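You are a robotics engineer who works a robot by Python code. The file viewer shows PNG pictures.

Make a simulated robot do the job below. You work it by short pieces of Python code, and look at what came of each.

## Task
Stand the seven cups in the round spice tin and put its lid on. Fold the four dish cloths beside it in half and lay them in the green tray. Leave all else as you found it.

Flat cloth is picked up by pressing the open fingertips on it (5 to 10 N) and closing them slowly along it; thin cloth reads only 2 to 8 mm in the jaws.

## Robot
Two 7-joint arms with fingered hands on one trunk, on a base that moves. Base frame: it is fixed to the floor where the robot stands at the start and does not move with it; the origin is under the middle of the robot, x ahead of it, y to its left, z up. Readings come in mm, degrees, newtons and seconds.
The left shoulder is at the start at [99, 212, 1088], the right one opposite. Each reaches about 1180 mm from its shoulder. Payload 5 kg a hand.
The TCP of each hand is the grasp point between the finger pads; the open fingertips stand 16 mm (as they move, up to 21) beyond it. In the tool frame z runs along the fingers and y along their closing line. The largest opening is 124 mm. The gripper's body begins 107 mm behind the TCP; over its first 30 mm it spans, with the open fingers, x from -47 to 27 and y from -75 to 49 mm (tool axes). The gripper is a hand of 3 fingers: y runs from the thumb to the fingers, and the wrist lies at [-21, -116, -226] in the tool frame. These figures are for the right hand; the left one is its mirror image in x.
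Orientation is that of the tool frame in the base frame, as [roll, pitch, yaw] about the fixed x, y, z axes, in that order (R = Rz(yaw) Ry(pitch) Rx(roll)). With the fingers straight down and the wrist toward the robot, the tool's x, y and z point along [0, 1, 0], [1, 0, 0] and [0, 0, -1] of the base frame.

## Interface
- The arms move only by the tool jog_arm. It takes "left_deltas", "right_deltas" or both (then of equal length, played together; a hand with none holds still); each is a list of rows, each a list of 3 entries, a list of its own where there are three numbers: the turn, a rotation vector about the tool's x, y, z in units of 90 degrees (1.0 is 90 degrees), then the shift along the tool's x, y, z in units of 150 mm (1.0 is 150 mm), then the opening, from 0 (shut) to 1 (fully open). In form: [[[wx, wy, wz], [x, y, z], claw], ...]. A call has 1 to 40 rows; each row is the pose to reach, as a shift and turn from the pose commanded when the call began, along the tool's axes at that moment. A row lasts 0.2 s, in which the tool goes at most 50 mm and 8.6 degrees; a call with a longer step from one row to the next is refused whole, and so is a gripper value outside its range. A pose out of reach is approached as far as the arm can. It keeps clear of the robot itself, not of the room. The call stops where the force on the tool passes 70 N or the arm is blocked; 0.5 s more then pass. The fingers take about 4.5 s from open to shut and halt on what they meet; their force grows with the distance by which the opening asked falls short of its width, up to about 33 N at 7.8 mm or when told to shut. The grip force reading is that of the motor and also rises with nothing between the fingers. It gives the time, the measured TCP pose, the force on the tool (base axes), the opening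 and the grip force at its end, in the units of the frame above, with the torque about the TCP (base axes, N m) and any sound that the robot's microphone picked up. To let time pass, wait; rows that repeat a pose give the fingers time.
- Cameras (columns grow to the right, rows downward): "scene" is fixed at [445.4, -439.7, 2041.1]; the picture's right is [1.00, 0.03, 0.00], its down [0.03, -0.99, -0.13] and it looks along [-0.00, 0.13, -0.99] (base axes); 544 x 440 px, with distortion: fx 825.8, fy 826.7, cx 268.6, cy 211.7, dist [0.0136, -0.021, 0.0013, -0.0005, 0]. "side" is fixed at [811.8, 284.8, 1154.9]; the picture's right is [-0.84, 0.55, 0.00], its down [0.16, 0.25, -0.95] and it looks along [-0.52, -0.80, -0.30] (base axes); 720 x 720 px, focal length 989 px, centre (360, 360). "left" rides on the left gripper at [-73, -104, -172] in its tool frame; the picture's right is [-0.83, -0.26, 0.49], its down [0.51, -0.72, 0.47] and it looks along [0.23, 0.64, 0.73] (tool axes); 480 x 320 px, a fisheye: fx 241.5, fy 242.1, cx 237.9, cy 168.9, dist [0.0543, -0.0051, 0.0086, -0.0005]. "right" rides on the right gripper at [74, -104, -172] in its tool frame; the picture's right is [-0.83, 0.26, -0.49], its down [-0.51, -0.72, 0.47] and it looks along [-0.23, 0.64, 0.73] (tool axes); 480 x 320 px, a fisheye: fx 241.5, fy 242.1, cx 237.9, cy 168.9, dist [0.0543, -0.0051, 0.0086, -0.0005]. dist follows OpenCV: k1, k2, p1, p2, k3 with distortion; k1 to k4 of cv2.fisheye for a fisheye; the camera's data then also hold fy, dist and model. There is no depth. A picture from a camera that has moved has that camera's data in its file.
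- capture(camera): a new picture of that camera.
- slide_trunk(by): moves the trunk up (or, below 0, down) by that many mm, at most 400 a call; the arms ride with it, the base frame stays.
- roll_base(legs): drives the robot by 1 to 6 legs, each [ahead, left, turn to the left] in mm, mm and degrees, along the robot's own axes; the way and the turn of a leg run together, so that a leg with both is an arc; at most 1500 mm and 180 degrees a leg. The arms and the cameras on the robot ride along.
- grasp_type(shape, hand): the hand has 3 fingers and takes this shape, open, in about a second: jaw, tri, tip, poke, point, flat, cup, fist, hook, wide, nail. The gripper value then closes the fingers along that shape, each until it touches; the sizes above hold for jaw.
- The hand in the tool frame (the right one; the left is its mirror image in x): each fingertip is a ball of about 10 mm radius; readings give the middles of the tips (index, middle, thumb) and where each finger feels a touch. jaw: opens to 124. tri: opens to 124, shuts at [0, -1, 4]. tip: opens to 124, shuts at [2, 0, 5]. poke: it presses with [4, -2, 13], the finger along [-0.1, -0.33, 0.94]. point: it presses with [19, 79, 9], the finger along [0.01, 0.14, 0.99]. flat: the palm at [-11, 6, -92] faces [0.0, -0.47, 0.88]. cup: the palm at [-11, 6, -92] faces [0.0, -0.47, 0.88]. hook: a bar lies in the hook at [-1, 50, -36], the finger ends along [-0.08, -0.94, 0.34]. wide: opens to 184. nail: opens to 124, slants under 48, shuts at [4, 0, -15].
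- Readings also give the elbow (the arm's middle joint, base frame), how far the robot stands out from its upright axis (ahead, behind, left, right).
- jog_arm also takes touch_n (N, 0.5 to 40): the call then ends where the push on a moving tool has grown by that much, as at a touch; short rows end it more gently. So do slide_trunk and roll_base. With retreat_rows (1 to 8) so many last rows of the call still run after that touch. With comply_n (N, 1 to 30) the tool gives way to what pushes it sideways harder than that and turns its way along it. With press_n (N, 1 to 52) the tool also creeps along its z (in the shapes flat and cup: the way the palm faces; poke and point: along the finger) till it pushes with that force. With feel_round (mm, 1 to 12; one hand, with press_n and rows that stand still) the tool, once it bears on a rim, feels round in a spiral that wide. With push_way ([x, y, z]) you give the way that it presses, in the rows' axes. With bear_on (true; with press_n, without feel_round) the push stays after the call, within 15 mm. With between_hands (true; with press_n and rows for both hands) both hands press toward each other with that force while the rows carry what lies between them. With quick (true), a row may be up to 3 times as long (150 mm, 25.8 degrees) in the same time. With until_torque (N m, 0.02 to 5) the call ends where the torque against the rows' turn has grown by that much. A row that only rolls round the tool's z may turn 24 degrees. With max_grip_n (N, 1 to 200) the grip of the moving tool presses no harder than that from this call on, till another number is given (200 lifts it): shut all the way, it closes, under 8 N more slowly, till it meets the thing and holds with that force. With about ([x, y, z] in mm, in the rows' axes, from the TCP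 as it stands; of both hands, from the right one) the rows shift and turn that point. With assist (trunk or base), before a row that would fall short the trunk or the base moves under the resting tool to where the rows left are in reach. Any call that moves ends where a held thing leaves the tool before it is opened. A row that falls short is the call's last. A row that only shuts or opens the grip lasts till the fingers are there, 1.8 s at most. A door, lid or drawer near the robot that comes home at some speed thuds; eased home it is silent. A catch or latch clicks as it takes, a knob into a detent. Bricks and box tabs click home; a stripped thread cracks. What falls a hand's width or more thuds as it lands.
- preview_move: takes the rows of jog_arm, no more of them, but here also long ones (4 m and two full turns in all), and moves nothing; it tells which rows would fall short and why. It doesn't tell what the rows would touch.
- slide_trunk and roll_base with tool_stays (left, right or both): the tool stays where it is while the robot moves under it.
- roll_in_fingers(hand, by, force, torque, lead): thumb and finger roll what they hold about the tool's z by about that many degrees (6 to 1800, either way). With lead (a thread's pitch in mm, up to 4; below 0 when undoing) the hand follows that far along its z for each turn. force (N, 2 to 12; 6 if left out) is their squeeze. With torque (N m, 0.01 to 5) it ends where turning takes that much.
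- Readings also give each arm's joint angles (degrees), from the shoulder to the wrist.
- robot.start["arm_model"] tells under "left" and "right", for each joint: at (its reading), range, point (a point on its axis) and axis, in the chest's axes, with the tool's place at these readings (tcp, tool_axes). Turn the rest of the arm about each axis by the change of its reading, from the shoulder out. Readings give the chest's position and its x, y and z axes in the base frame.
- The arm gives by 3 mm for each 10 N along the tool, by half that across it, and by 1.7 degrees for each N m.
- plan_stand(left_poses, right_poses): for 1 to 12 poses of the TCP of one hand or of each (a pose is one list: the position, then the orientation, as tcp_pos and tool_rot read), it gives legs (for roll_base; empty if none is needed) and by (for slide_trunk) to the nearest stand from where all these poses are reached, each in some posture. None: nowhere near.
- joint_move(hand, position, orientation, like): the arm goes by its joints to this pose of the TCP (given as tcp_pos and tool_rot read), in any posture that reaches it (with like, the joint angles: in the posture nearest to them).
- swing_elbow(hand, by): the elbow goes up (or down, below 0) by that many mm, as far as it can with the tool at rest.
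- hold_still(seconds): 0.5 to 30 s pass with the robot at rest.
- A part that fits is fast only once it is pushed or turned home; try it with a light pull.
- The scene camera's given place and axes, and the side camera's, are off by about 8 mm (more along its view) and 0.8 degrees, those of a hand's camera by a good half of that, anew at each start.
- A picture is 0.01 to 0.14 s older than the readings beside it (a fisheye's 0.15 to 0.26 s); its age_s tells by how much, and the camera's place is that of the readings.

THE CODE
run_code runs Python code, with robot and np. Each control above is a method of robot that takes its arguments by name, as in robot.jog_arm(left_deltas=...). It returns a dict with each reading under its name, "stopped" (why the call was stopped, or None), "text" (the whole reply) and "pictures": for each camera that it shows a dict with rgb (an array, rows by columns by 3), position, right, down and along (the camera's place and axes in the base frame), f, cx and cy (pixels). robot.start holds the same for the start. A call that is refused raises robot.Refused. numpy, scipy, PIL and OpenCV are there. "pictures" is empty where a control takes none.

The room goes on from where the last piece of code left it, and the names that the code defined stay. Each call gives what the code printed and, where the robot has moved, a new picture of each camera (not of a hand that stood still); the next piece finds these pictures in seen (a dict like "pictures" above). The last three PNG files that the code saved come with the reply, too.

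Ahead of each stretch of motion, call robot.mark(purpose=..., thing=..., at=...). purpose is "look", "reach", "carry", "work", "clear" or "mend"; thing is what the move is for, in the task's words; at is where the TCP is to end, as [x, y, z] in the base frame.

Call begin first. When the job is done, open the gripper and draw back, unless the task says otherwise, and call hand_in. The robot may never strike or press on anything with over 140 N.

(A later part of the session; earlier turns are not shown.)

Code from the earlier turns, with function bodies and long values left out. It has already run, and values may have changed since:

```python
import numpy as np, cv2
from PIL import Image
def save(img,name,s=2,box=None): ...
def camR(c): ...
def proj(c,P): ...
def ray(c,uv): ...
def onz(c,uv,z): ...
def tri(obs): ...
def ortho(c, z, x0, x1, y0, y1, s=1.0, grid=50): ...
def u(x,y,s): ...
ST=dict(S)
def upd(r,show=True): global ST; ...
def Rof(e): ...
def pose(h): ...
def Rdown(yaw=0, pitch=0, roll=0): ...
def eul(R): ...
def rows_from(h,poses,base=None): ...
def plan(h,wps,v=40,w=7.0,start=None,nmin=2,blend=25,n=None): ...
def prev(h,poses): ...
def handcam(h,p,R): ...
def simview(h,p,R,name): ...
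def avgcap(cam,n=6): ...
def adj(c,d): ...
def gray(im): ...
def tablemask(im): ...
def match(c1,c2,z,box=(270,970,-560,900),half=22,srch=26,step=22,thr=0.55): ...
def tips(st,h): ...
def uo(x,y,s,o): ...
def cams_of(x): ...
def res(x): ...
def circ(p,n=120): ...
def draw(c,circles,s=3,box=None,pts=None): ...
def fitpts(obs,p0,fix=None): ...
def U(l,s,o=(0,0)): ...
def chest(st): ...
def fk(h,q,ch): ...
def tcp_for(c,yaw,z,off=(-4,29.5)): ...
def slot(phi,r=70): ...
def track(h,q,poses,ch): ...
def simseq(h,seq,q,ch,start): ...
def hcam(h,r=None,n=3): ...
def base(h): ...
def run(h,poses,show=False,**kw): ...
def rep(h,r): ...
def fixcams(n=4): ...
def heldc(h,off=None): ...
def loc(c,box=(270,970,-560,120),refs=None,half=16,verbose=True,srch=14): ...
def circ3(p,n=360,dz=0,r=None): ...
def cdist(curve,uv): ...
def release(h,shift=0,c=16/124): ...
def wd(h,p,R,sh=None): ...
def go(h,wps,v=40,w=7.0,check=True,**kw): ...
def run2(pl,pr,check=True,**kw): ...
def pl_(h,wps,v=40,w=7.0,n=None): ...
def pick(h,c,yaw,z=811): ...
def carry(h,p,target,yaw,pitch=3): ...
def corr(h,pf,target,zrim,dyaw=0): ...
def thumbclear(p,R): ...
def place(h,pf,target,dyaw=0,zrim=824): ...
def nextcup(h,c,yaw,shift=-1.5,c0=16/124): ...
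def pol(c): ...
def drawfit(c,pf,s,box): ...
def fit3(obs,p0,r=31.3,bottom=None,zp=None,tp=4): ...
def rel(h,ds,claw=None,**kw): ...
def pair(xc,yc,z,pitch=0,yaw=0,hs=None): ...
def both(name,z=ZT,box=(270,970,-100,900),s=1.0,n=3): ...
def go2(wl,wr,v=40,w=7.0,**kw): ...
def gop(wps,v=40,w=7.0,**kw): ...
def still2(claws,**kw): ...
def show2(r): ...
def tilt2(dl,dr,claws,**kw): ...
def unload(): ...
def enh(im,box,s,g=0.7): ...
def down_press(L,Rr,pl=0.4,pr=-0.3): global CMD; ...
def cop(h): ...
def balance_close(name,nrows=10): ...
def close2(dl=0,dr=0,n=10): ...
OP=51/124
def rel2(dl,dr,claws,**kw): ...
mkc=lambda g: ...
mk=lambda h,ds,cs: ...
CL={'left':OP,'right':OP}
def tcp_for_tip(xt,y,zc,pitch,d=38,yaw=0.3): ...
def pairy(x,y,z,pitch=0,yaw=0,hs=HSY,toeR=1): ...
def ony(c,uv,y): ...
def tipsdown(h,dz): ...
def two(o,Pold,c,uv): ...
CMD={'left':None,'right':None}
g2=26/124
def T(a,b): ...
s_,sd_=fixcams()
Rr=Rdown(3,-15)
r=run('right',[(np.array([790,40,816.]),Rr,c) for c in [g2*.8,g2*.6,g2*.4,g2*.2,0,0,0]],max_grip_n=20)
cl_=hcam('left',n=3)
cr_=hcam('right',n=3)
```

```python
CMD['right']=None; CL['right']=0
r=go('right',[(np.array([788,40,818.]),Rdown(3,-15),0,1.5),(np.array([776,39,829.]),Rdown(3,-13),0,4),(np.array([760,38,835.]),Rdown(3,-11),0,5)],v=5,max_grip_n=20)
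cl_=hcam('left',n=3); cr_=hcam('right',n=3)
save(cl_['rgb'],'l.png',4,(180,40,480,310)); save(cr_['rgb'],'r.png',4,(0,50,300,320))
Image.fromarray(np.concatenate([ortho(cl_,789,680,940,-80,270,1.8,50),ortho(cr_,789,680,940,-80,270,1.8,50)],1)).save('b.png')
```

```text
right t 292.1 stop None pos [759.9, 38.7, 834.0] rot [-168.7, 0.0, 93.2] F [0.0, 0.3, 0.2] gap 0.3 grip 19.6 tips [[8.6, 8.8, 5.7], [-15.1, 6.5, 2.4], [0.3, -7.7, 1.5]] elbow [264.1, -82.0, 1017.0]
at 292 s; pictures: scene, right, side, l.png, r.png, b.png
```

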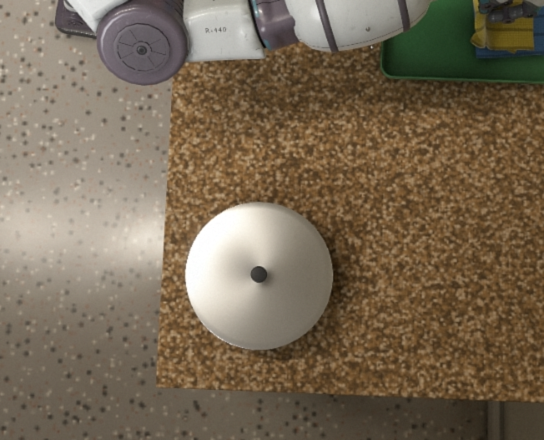

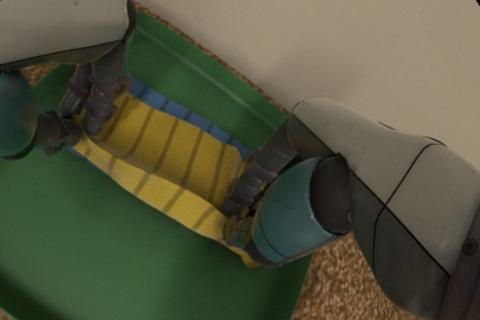

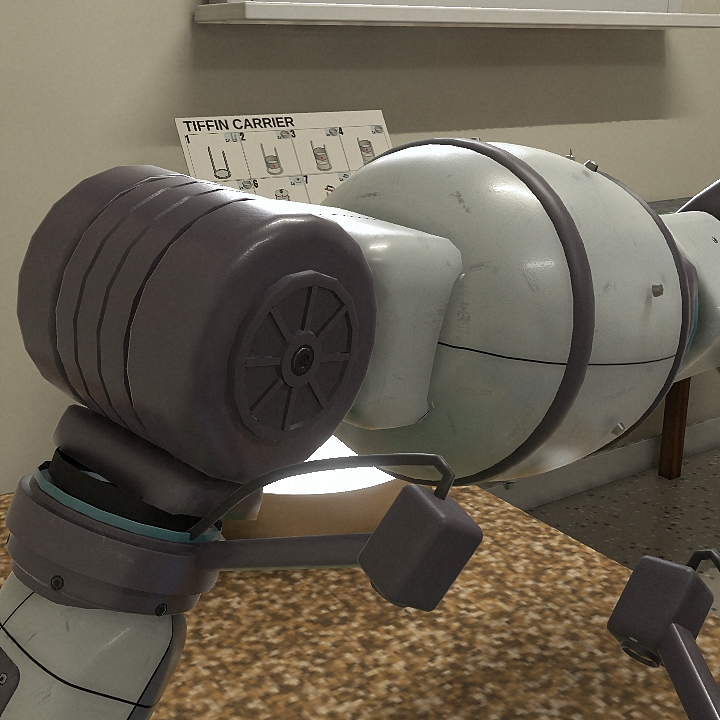

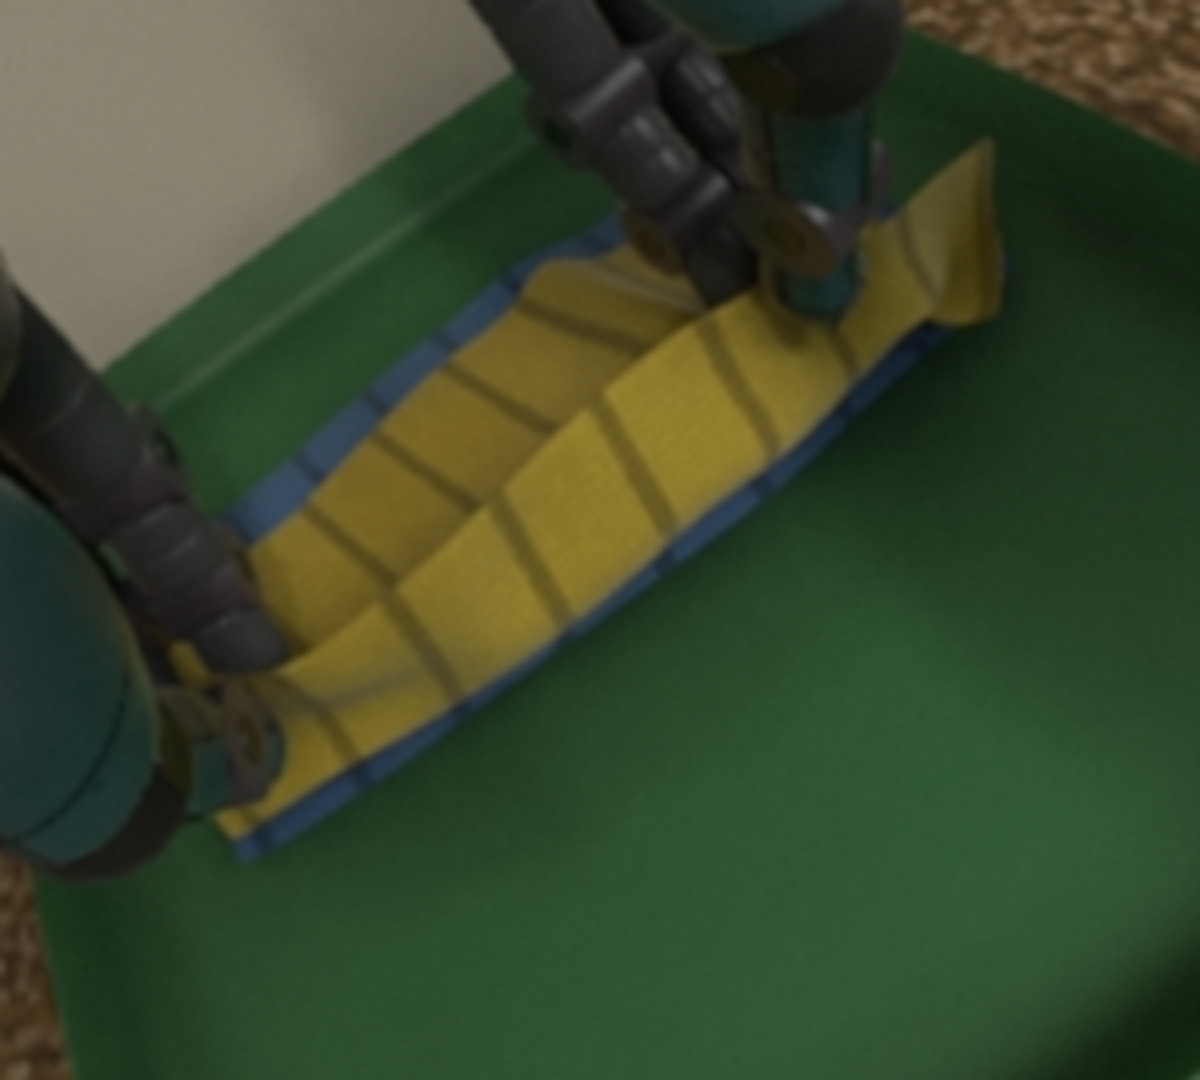

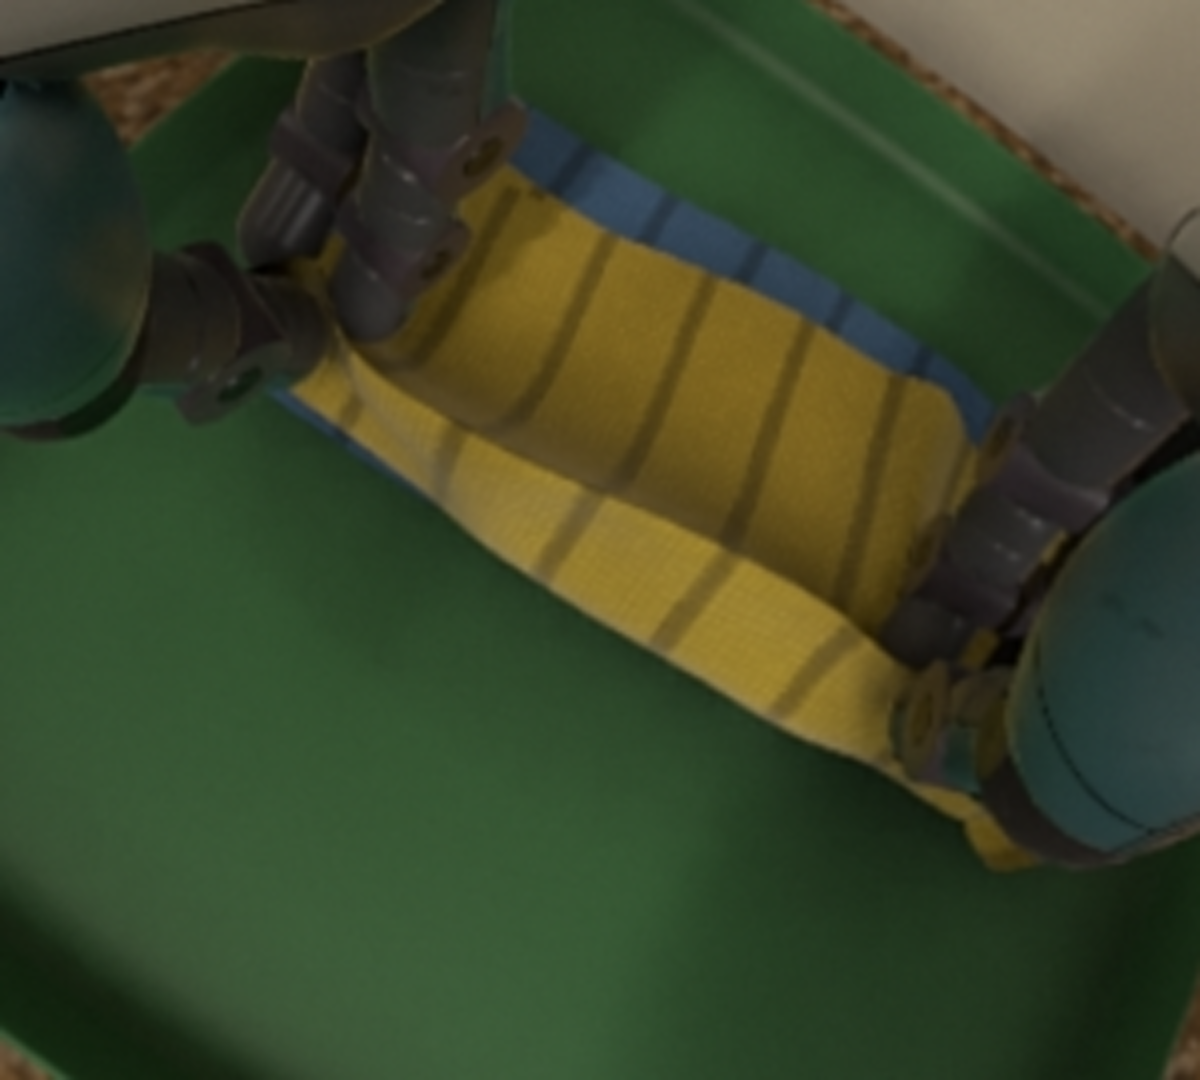

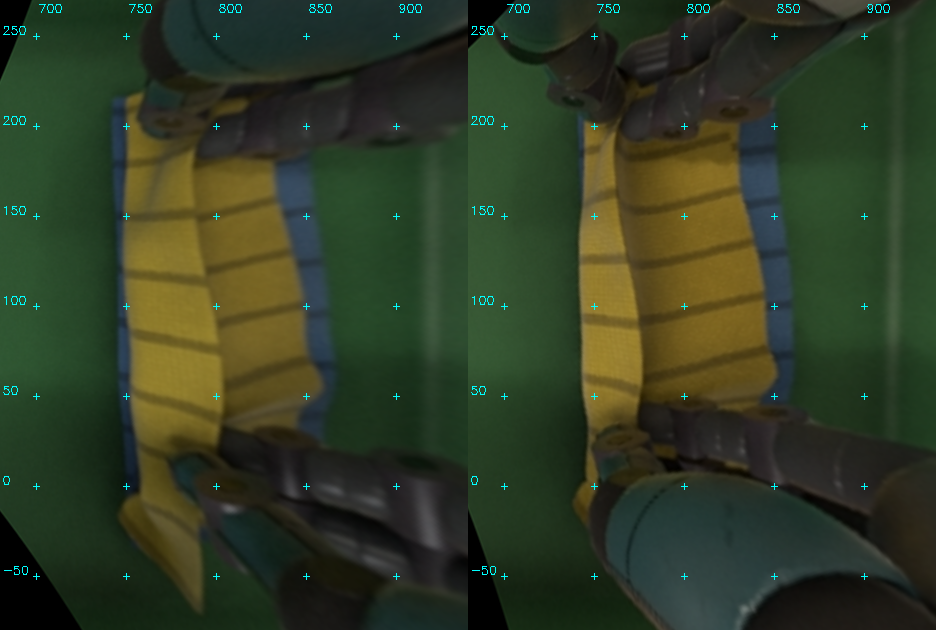

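```python
r=go2([(np.array([744,189,830.]),Rdown(-6,0),0,4),(np.array([738,189,821.]),Rdown(-6,-4),0,4)],[(np.array([752,37,829.]),Rdown(3,-17),0,4),(np.array([745,36,820.]),Rdown(3,-22),0,4)],v=4,w=3)
print(ST['left_contact_force'],ST['right_contact_force'])
cl_=hcam('left',n=3); cr_=hcam('right',n=3)
save(cl_['rgb'],'l.png',4,(180,40,480,310)); save(cr_['rgb'],'r.png',4,(0,50,300,320))
Image.fromarray(np.concatenate([ortho(cl_,789,680,940,-80,270,1.8,50),ortho(cr_,789,680,940,-80,270,1.8,50)],1)).save('b.png')
```

```text
left t 294.3 stop None pos [738.7, 189.3, 820.4] rot [-176.0, 0.0, 84.2] F [0.1, 0.1, 0.0] gap 3.1 grip 11.7 tips [[-8.2, 10.7, 5.5], [16.8, 8.5, 3.6], [-0.8, -7.5, 1.7]] elbow [393.8, 588.0, 1043.0]
right pos [745.6, 36.4, 819.7] rot [-158.1, 0.0, 93.3] F [-0.2, -0.1, 0.8] gap 0.4 grip 20.2 tips [[8.6, 8.8, 5.7], [-15.1, 6.5, 2.4], [0.3, -7.7, 1.5]] elbow [290.2, -68.0, 1027.9]
[0.1, 0.1, 0.0] [-0.2, -0.1, 0.8]
at 294 s; pictures: scene, right, left, side, l.png, r.png, b.png
```

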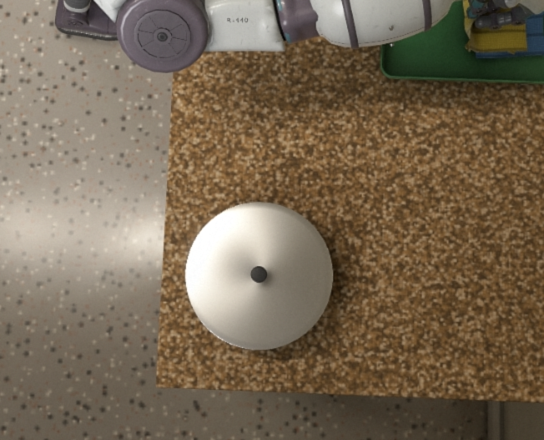

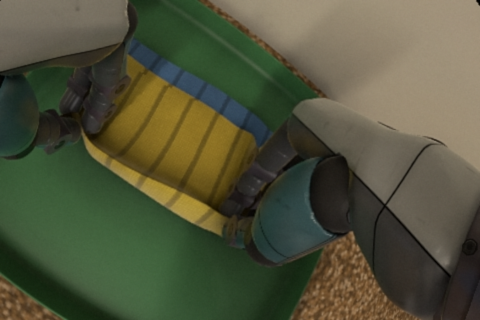

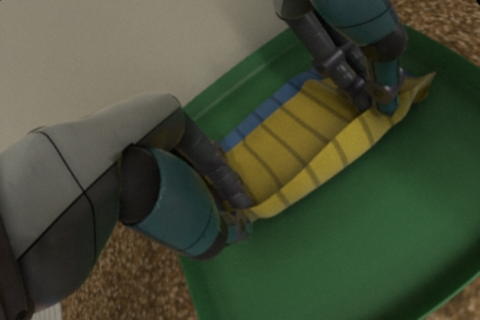

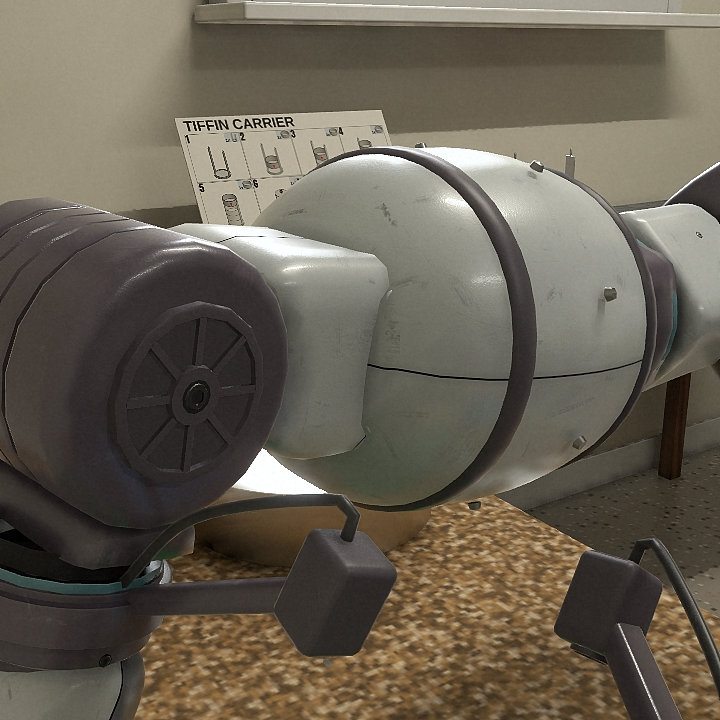

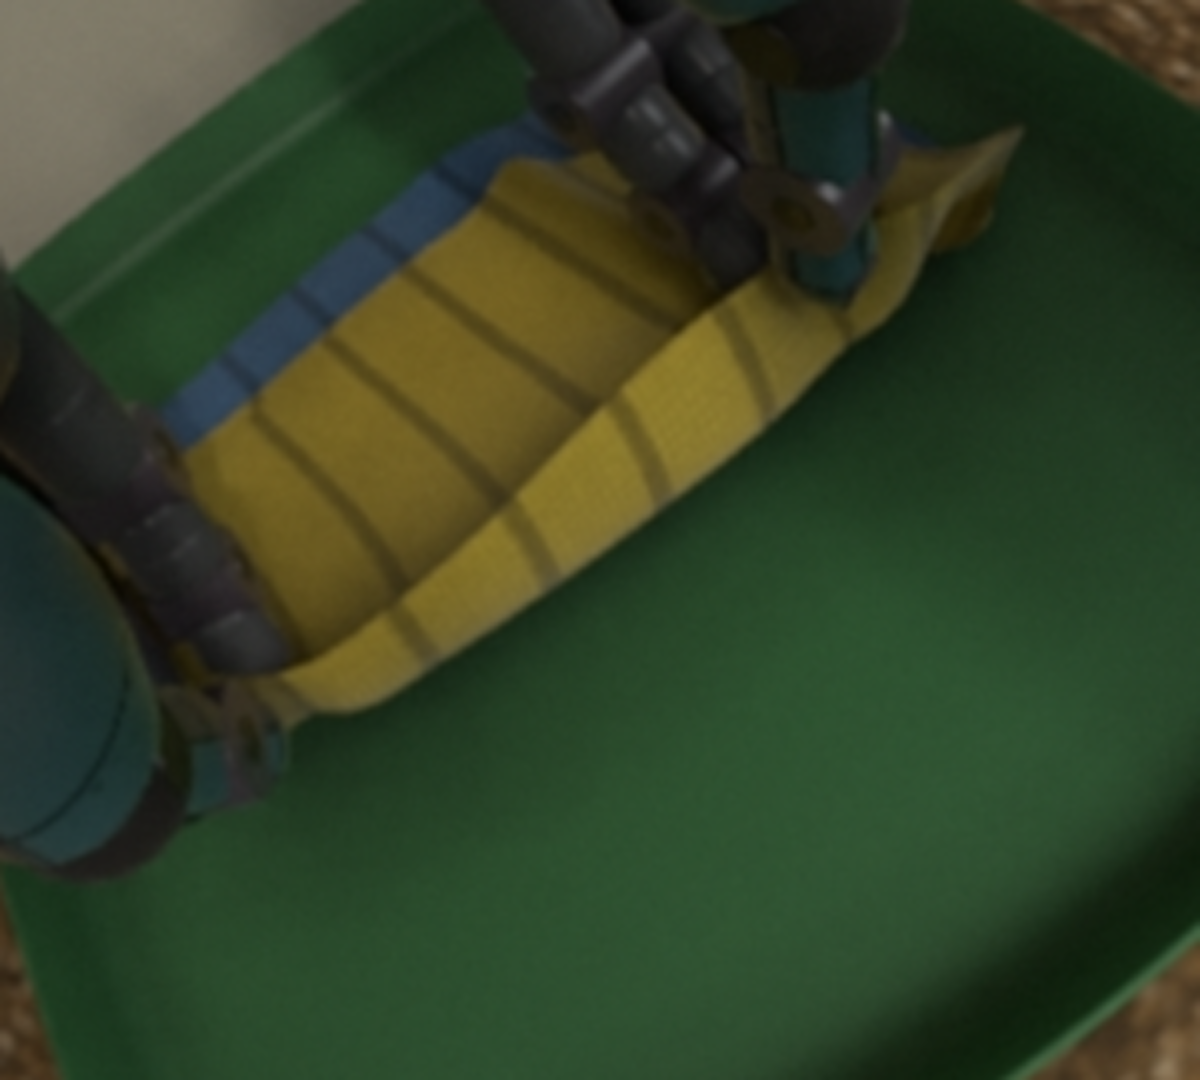

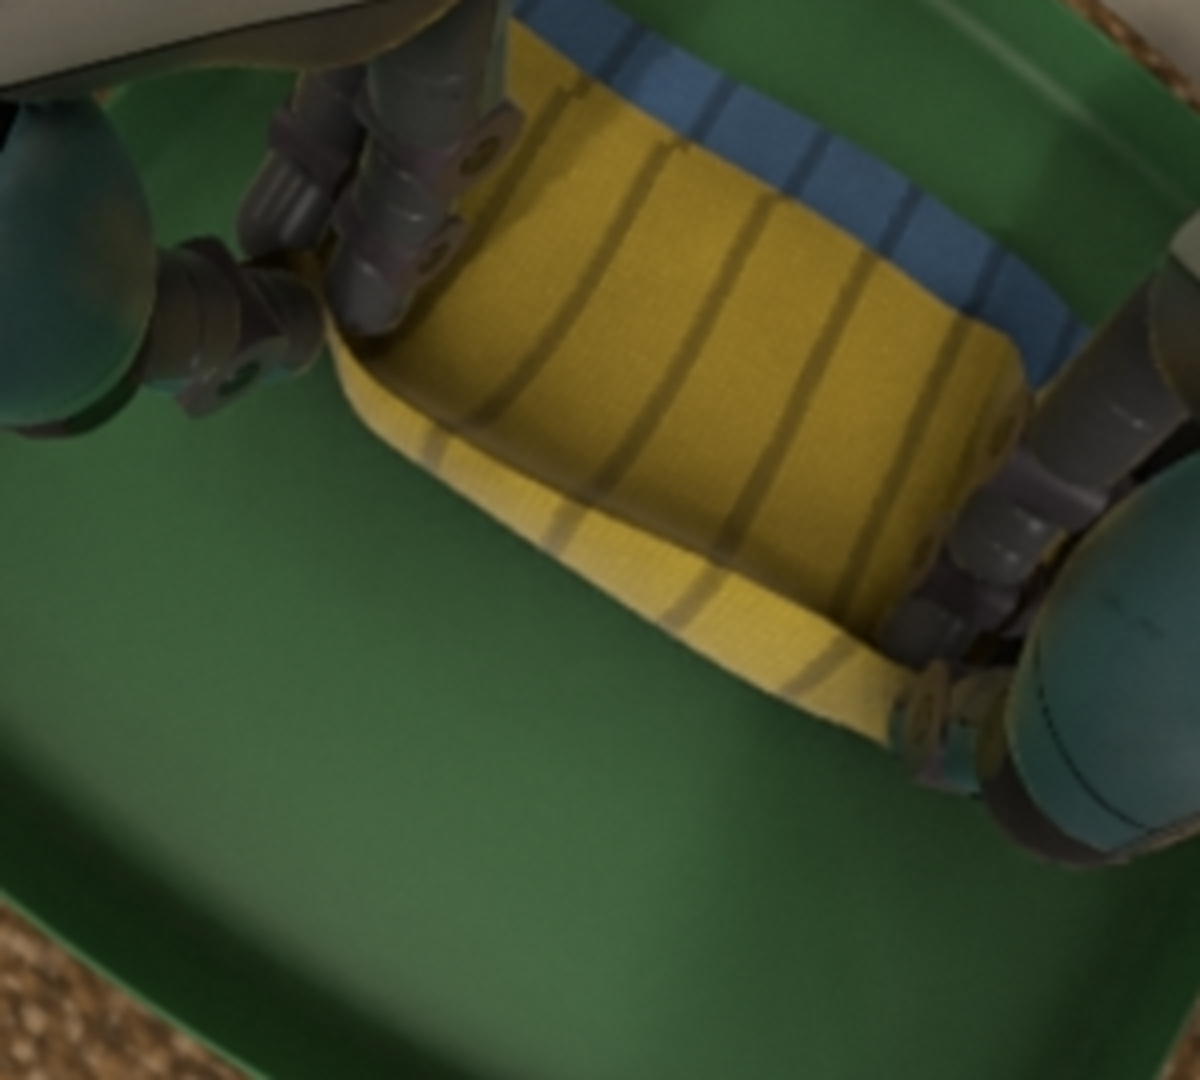

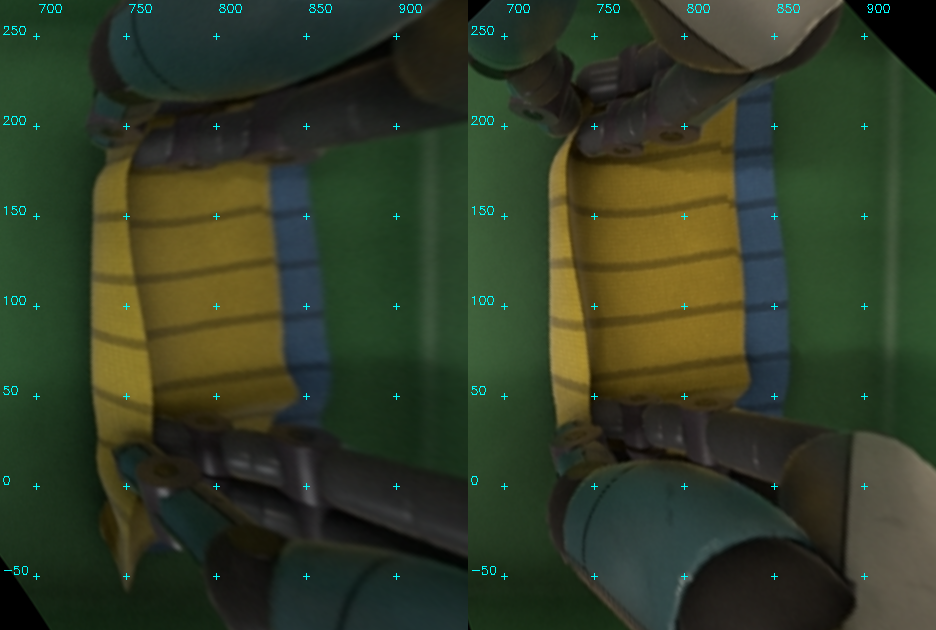

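```python
RL=Rdown(-6,-4); RR=Rdown(3,-22)
r=go2([(np.array([735,189,810.]),RL,0,3.5)],[(np.array([741,32,810.]),RR,0,3.5)],v=3.5,w=3)
robot.mark(purpose='clear',thing='yellow dish cloth',at=[715,105,900])
CL['left']=3/124; CL['right']=3/124
r=go2([(np.array([729,189,811.]),RL,18/124,1.5),(np.array([718,189,817.]),RL,26/124,4),(np.array([706,192,836.]),Rdown(-6,0),36/124,8),(np.array([720,205,900.]),Rdown(-4,2),OP,18)],
      [(np.array([735,32,811.]),RR,18/124,1.5),(np.array([724,31,817.]),RR,26/124,4),(np.array([712,26,836.]),Rdown(3,-15),36/124,8),(np.array([720,17,900.]),Rdown(4,0),OP,18)],v=8,w=5)
cl_=hcam('left',n=3); cr_=hcam('right',n=3)
save(cl_['rgb'],'l.png',5,(220,70,460,290)); save(cr_['rgb'],'r.png',5,(30,80,270,300))
Image.fromarray(np.concatenate([ortho(cl_,789,680,940,-80,270,1.8,50),ortho(cr_,789,680,940,-80,270,1.8,50)],1)).save('b.png')
```

```text
left t 295.7 stop None pos [736.1, 188.6, 809.5] rot [-176.0, 0.0, 84.2] F [-0.1, -0.2, 0.7] gap 3.1 grip 11.9 tips [[-8.2, 10.7, 5.5], [16.8, 8.5, 3.6], [-0.8, -7.5, 1.7]] elbow [390.8, 587.2, 1038.1]
right pos [740.9, 31.8, 810.1] rot [-158.1, 0.0, 93.3] F [0.0, 0.2, 0.8] gap 0.4 grip 20.0 tips [[8.6, 8.8, 5.7], [-15.1, 6.5, 2.4], [0.3, -7.7, 1.5]] elbow [283.9, -70.0, 1024.8]
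left t 299.4 stop None pos [721.1, 204.8, 899.2] rot [177.9, 0.0, 86.1] F [0.0, 0.2, -0.1] gap 49.9 grip 0.1 tips [[-9.7, 35.8, 4.8], [16.1, 35.7, 5.2], [0.6, -36.1, 4.2]] elbow [399.1, 624.0, 1050.0]
right pos [720.3, 16.3, 900.7] rot [-179.9, 0.2, 93.9] F [-0.5, 0.0, 0.1] gap 49.9 grip 0.1 tips [[8.4, 34.5, 5.0], [-15.2, 35.2, 5.5], [0.6, -36.5, 2.7]] elbow [194.0, -134.0, 1018.0]
at 299 s; pictures: scene, right, left, side, l.png, r.png, b.png
```

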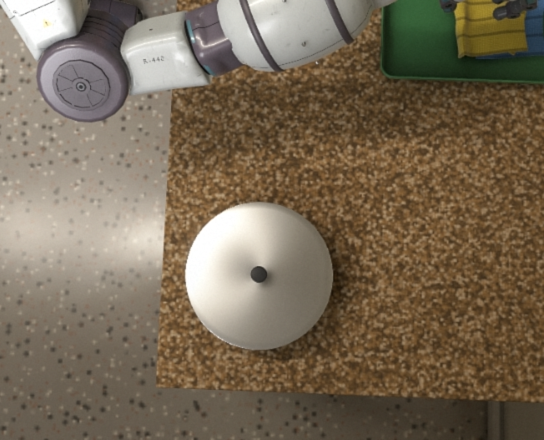

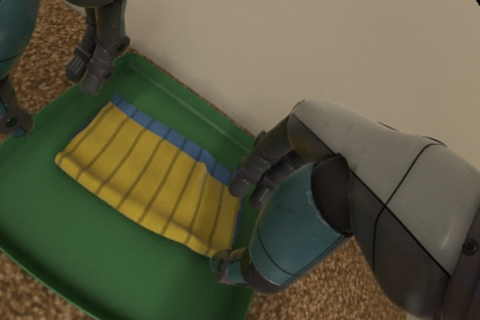

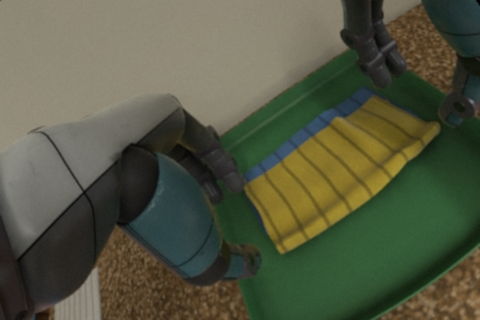

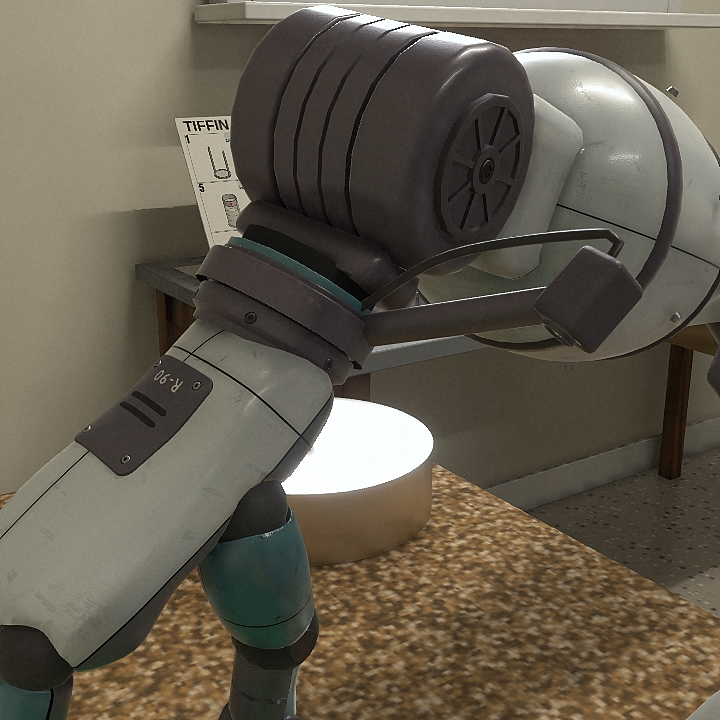

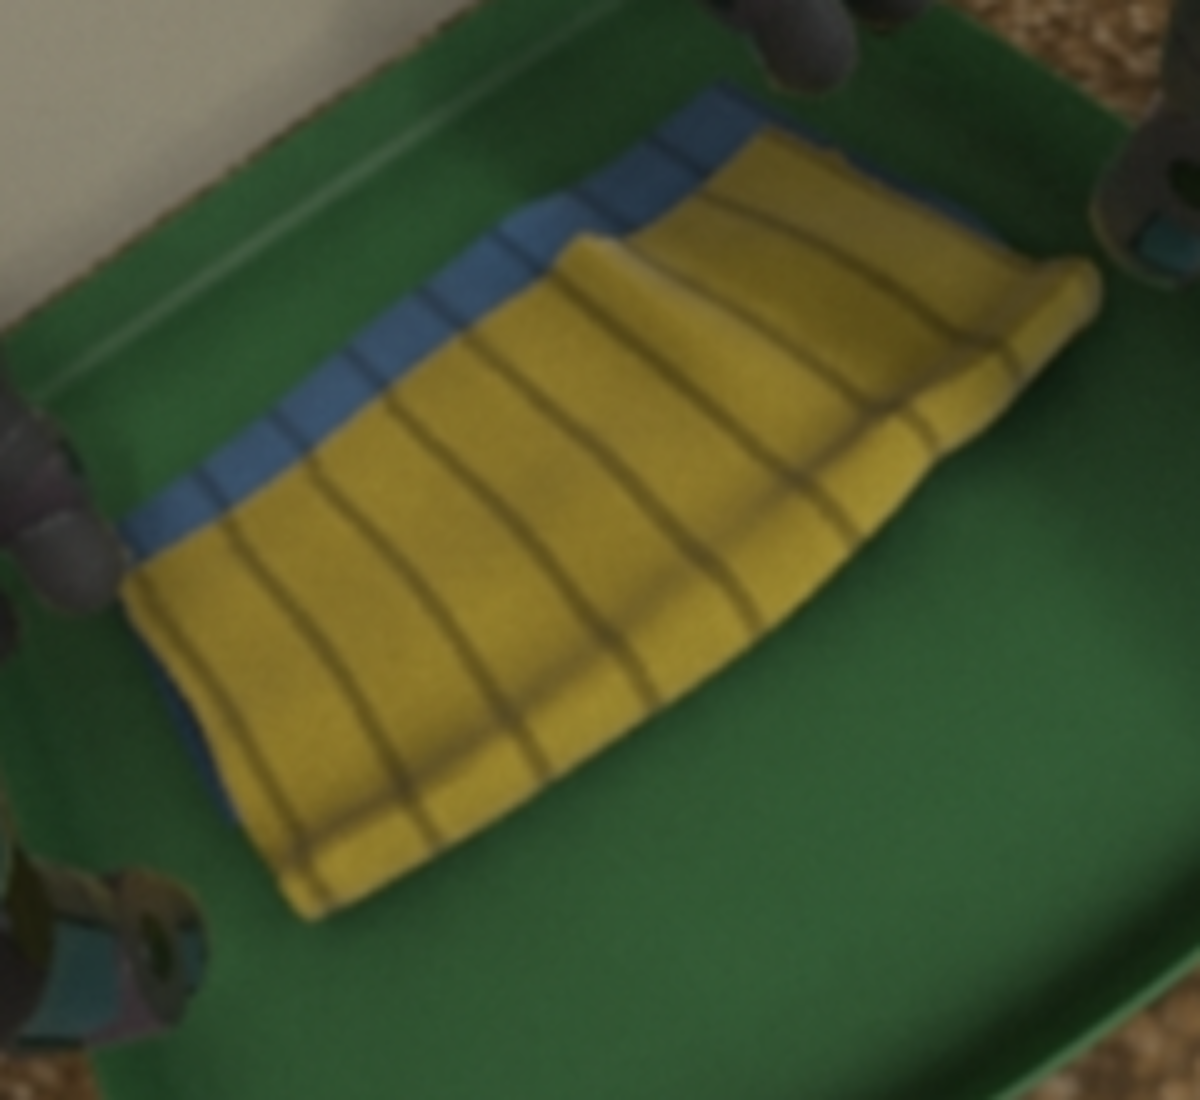

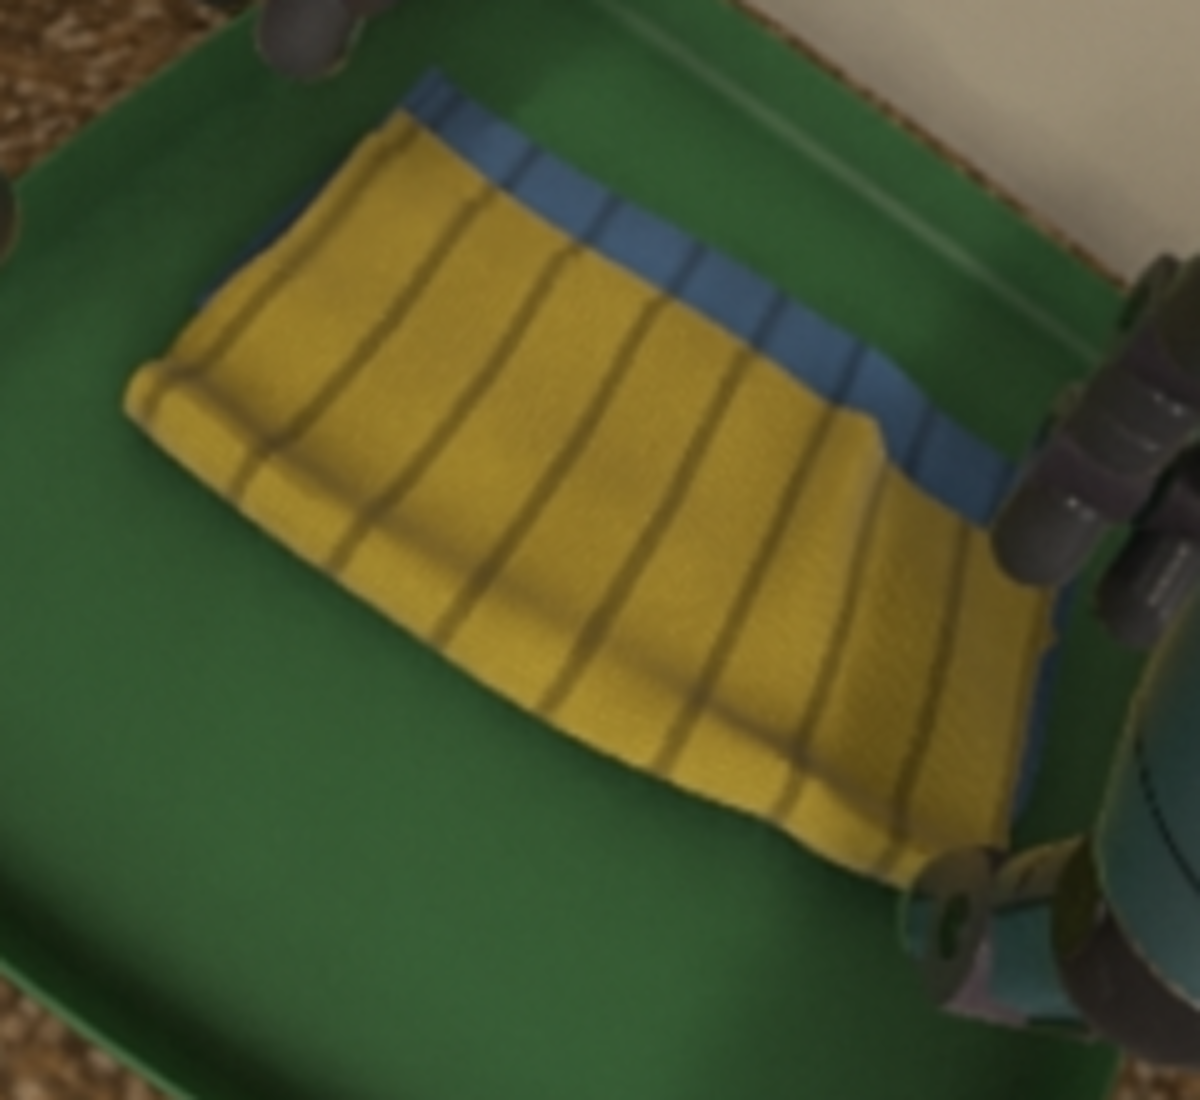

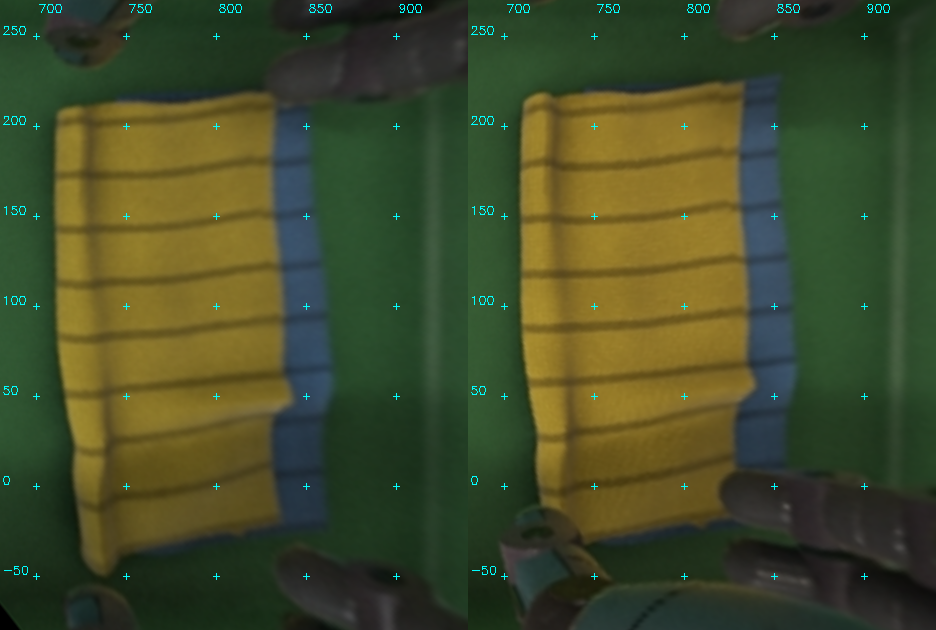

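```python
robot.mark(purpose='reach',thing='white dish cloth',at=[748,727,798])
r=gop([(pair(735,420,905,0,0,94),OP,42),(pair(748,700,885,0,0,94),OP,36),(pair(748,727,865,0,0,94),OP,12)],v=40)
cl_,cr_=both('b.png',782,(580,920,560,900),1.8)
```

```text
left t 303.9 stop None pos [746.2, 820.6, 865.4] rot [179.9, 0.0, 86.0] F [0.1, 0.1, -0.1] gap 49.9 grip 0.1 tips [[-9.7, 35.8, 4.8], [16.1, 35.7, 5.2], [0.6, -36.1, 4.2]] elbow [215.1, 993.0, 1140.0]
right pos [747.8, 632.7, 866.0] rot [-179.8, -0.1, 94.2] F [0.0, 0.3, 0.4] gap 49.9 grip 0.0 tips [[8.4, 34.5, 5.0], [-15.2, 35.2, 5.5], [0.6, -36.5, 2.7]] elbow [393.8, 233.1, 1046.0]
at 304 s; pictures: scene, right, left, side, b.png
```

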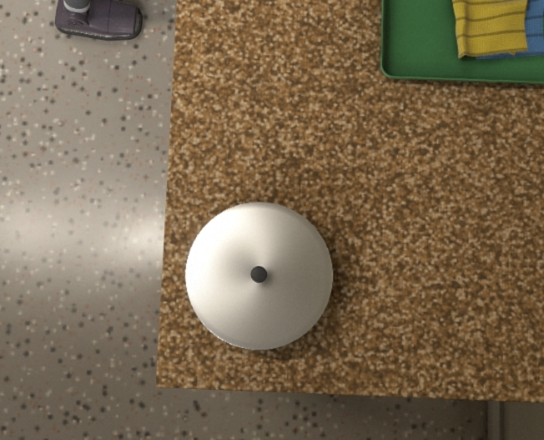

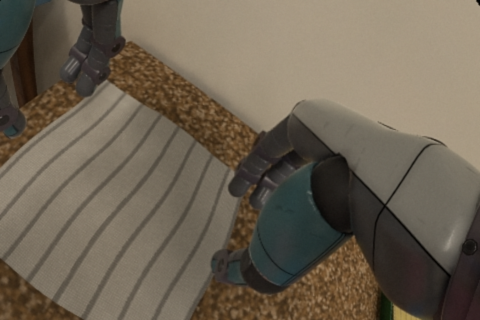

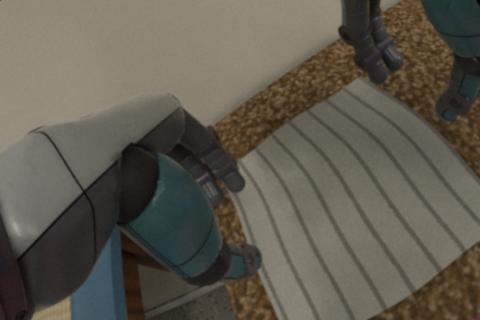

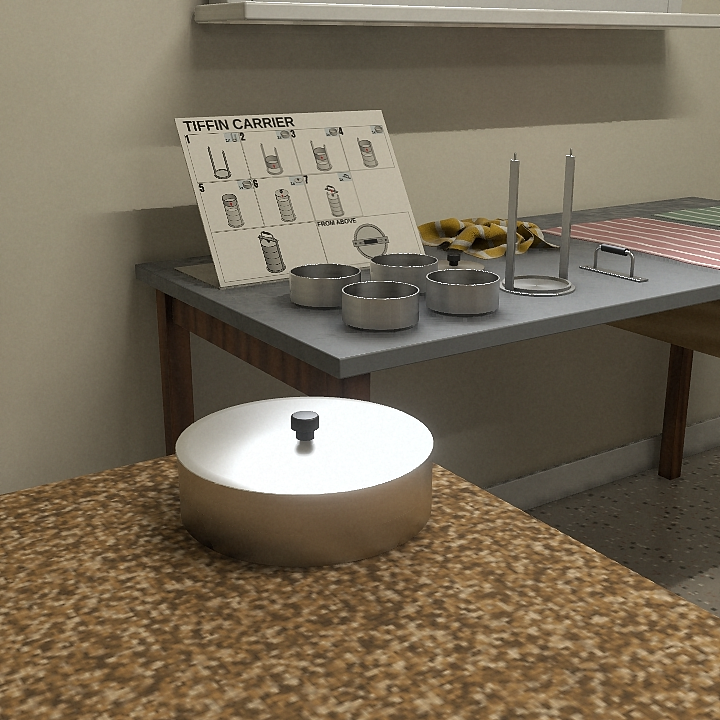

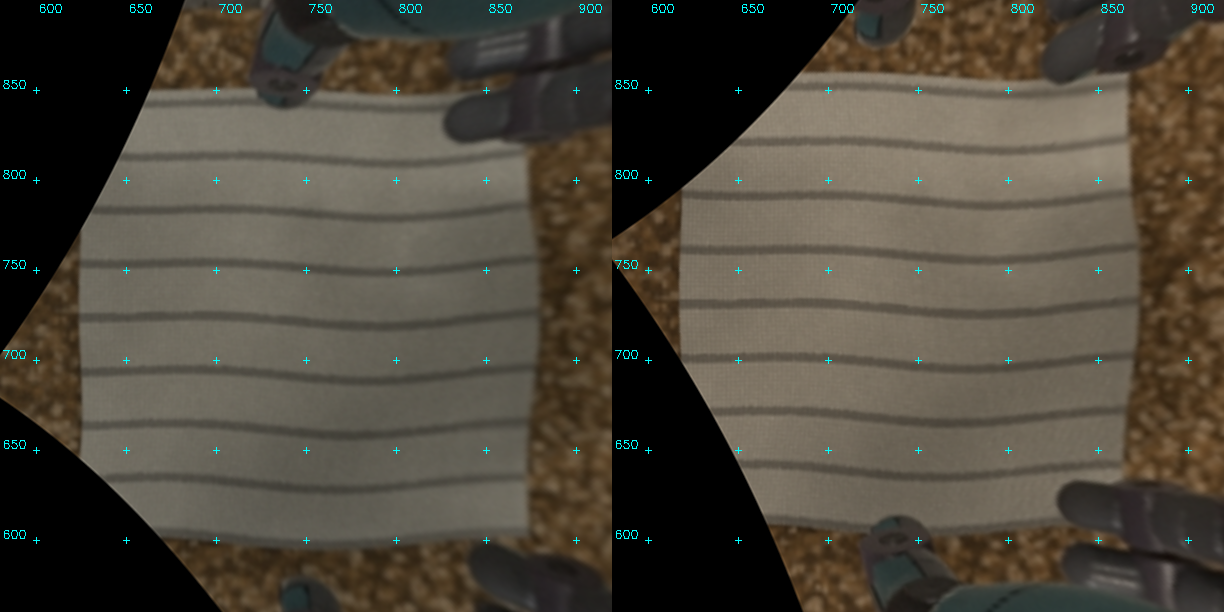

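```python
r,yaw=down_press((752,819),(745,634),pl=0.4,pr=-0.3); print(yaw,cop('left'),cop('right'))
cl_,cr_=both('b.png',783,(580,920,560,900),1.8)
```

```text
left t 305.5 stop None pos [751.6, 819.3, 803.5] rot [179.9, 0.0, 84.3] F [0.0, 0.2, 0.0] gap 49.9 grip 0.0 tips [[-9.7, 35.8, 4.8], [16.1, 35.7, 5.2], [0.6, -36.1, 4.2]] elbow [222.0, 976.0, 1114.9]
right pos [744.8, 634.1, 803.1] rot [-179.8, 0.2, 91.8] F [-0.3, 0.3, -0.1] gap 49.9 grip 0.2 tips [[8.4, 34.5, 5.0], [-15.2, 35.2, 5.5], [0.6, -36.5, 2.7]] elbow [408.0, 229.2, 1065.2]
t 307.0 stop None
  left tcp_pos [751.9, 819.2, 798.0] tool_rot [179.7, -0.1, 84.1] contact_force [-0.1, 0.6, 9.4] torque [0.03, 0.12, -0.04] finger_gap 52.0 grasp_force 0.1 fingertips [[-8.8, 35.2, 4.5], [16.1, 35.7, 5.2], [-0.9, -36.3, 2.6]] touch None
  right tcp_pos [744.1, 634.2, 797.4] tool_rot [-179.7, 0.1, 91.8] contact_force [1.7, -0.7, 8.7] torque [0.01, 0.28, 0.03] finger_gap 50.5 grasp_force 0.1 fingertips [[8.4, 34.5, 5.0], [-15.6, 36.3, 4.8], [0.0, -35.9, 3.3]] touch [None, None, [5.9, -40.1, 15.4]]
-2.1669146831866515 (np.float64(-12.828868527338413), np.float64(9.399676888787535)) (np.float64(-35.09691836263388), np.float64(8.707334805759078))
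at 307 s; pictures: scene, right, left, side, b.png
```

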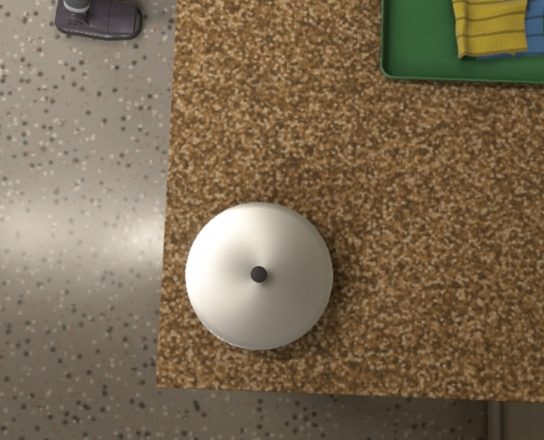

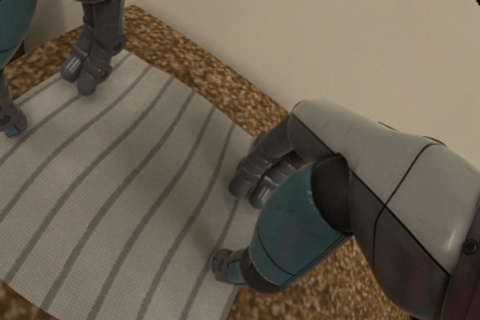

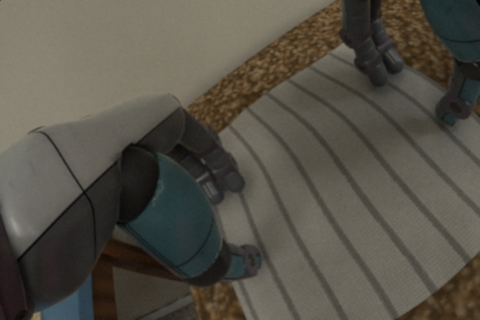

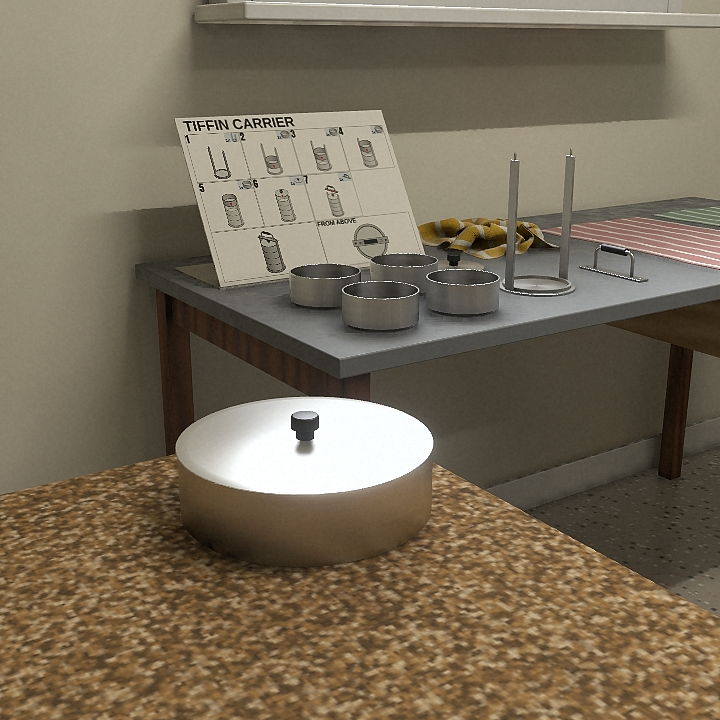

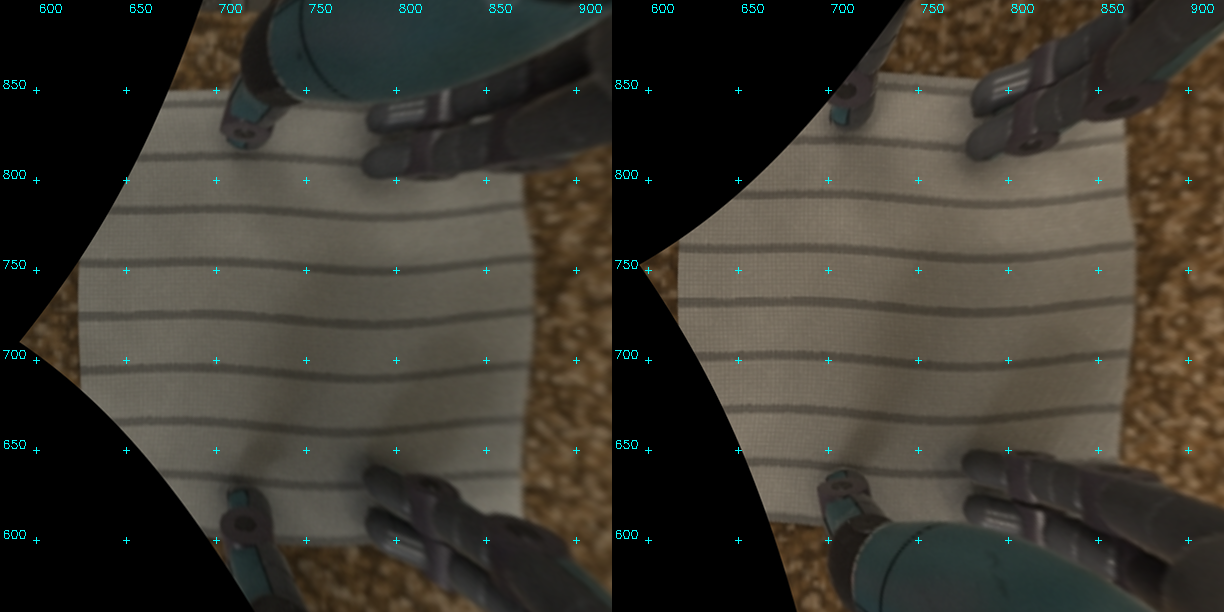

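```python
robot.mark(purpose='work',thing='white dish cloth',at=[748,726.7,798])
cl=[OP,OP]+list(np.linspace(OP,0,14)[1:])+[0,0]
r=tilt2((0.2,0),(0.75,0),cl,press_n=7,max_grip_n=20)
cl_,cr_=both('b.png',783,(580,920,560,900),1.8)
```

```text
t 309.1 stop stopped in row 5 (right hand): the held thing left the tool; the commanded pose is now the measured one
  left tcp_pos [753.3, 819.1, 797.6] tool_rot [179.1, -0.1, 84.1] contact_force [1.1, 0.0, 2.2] torque [-0.02, -0.03, -0.03] finger_gap 27.3 grasp_force 3.2 fingertips [[-8.2, 19.5, 3.8], [15.4, 22.5, 4.8], [-1.1, -20.7, 2.9]] touch [None, None, [-5.0, -24.9, 16.1]]
  right tcp_pos [744.9, 634.9, 797.6] tool_rot [-179.5, 0.1, 92.1] contact_force [-1.2, 0.0, 3.4] torque [-0.01, -0.03, 0.0] finger_gap 40.4 grasp_force 0.0 fingertips [[9.7, 31.1, 5.2], [-15.6, 29.7, 5.0], [0.6, -33.7, 4.3]] touch [[14.5, 33.2, 17.2], None, None]
    stopped in row 5 (right hand) : the held thing left the tool; the commanded pose is now the measured one
at 309 s; pictures: scene, right, left, side, b.png
```

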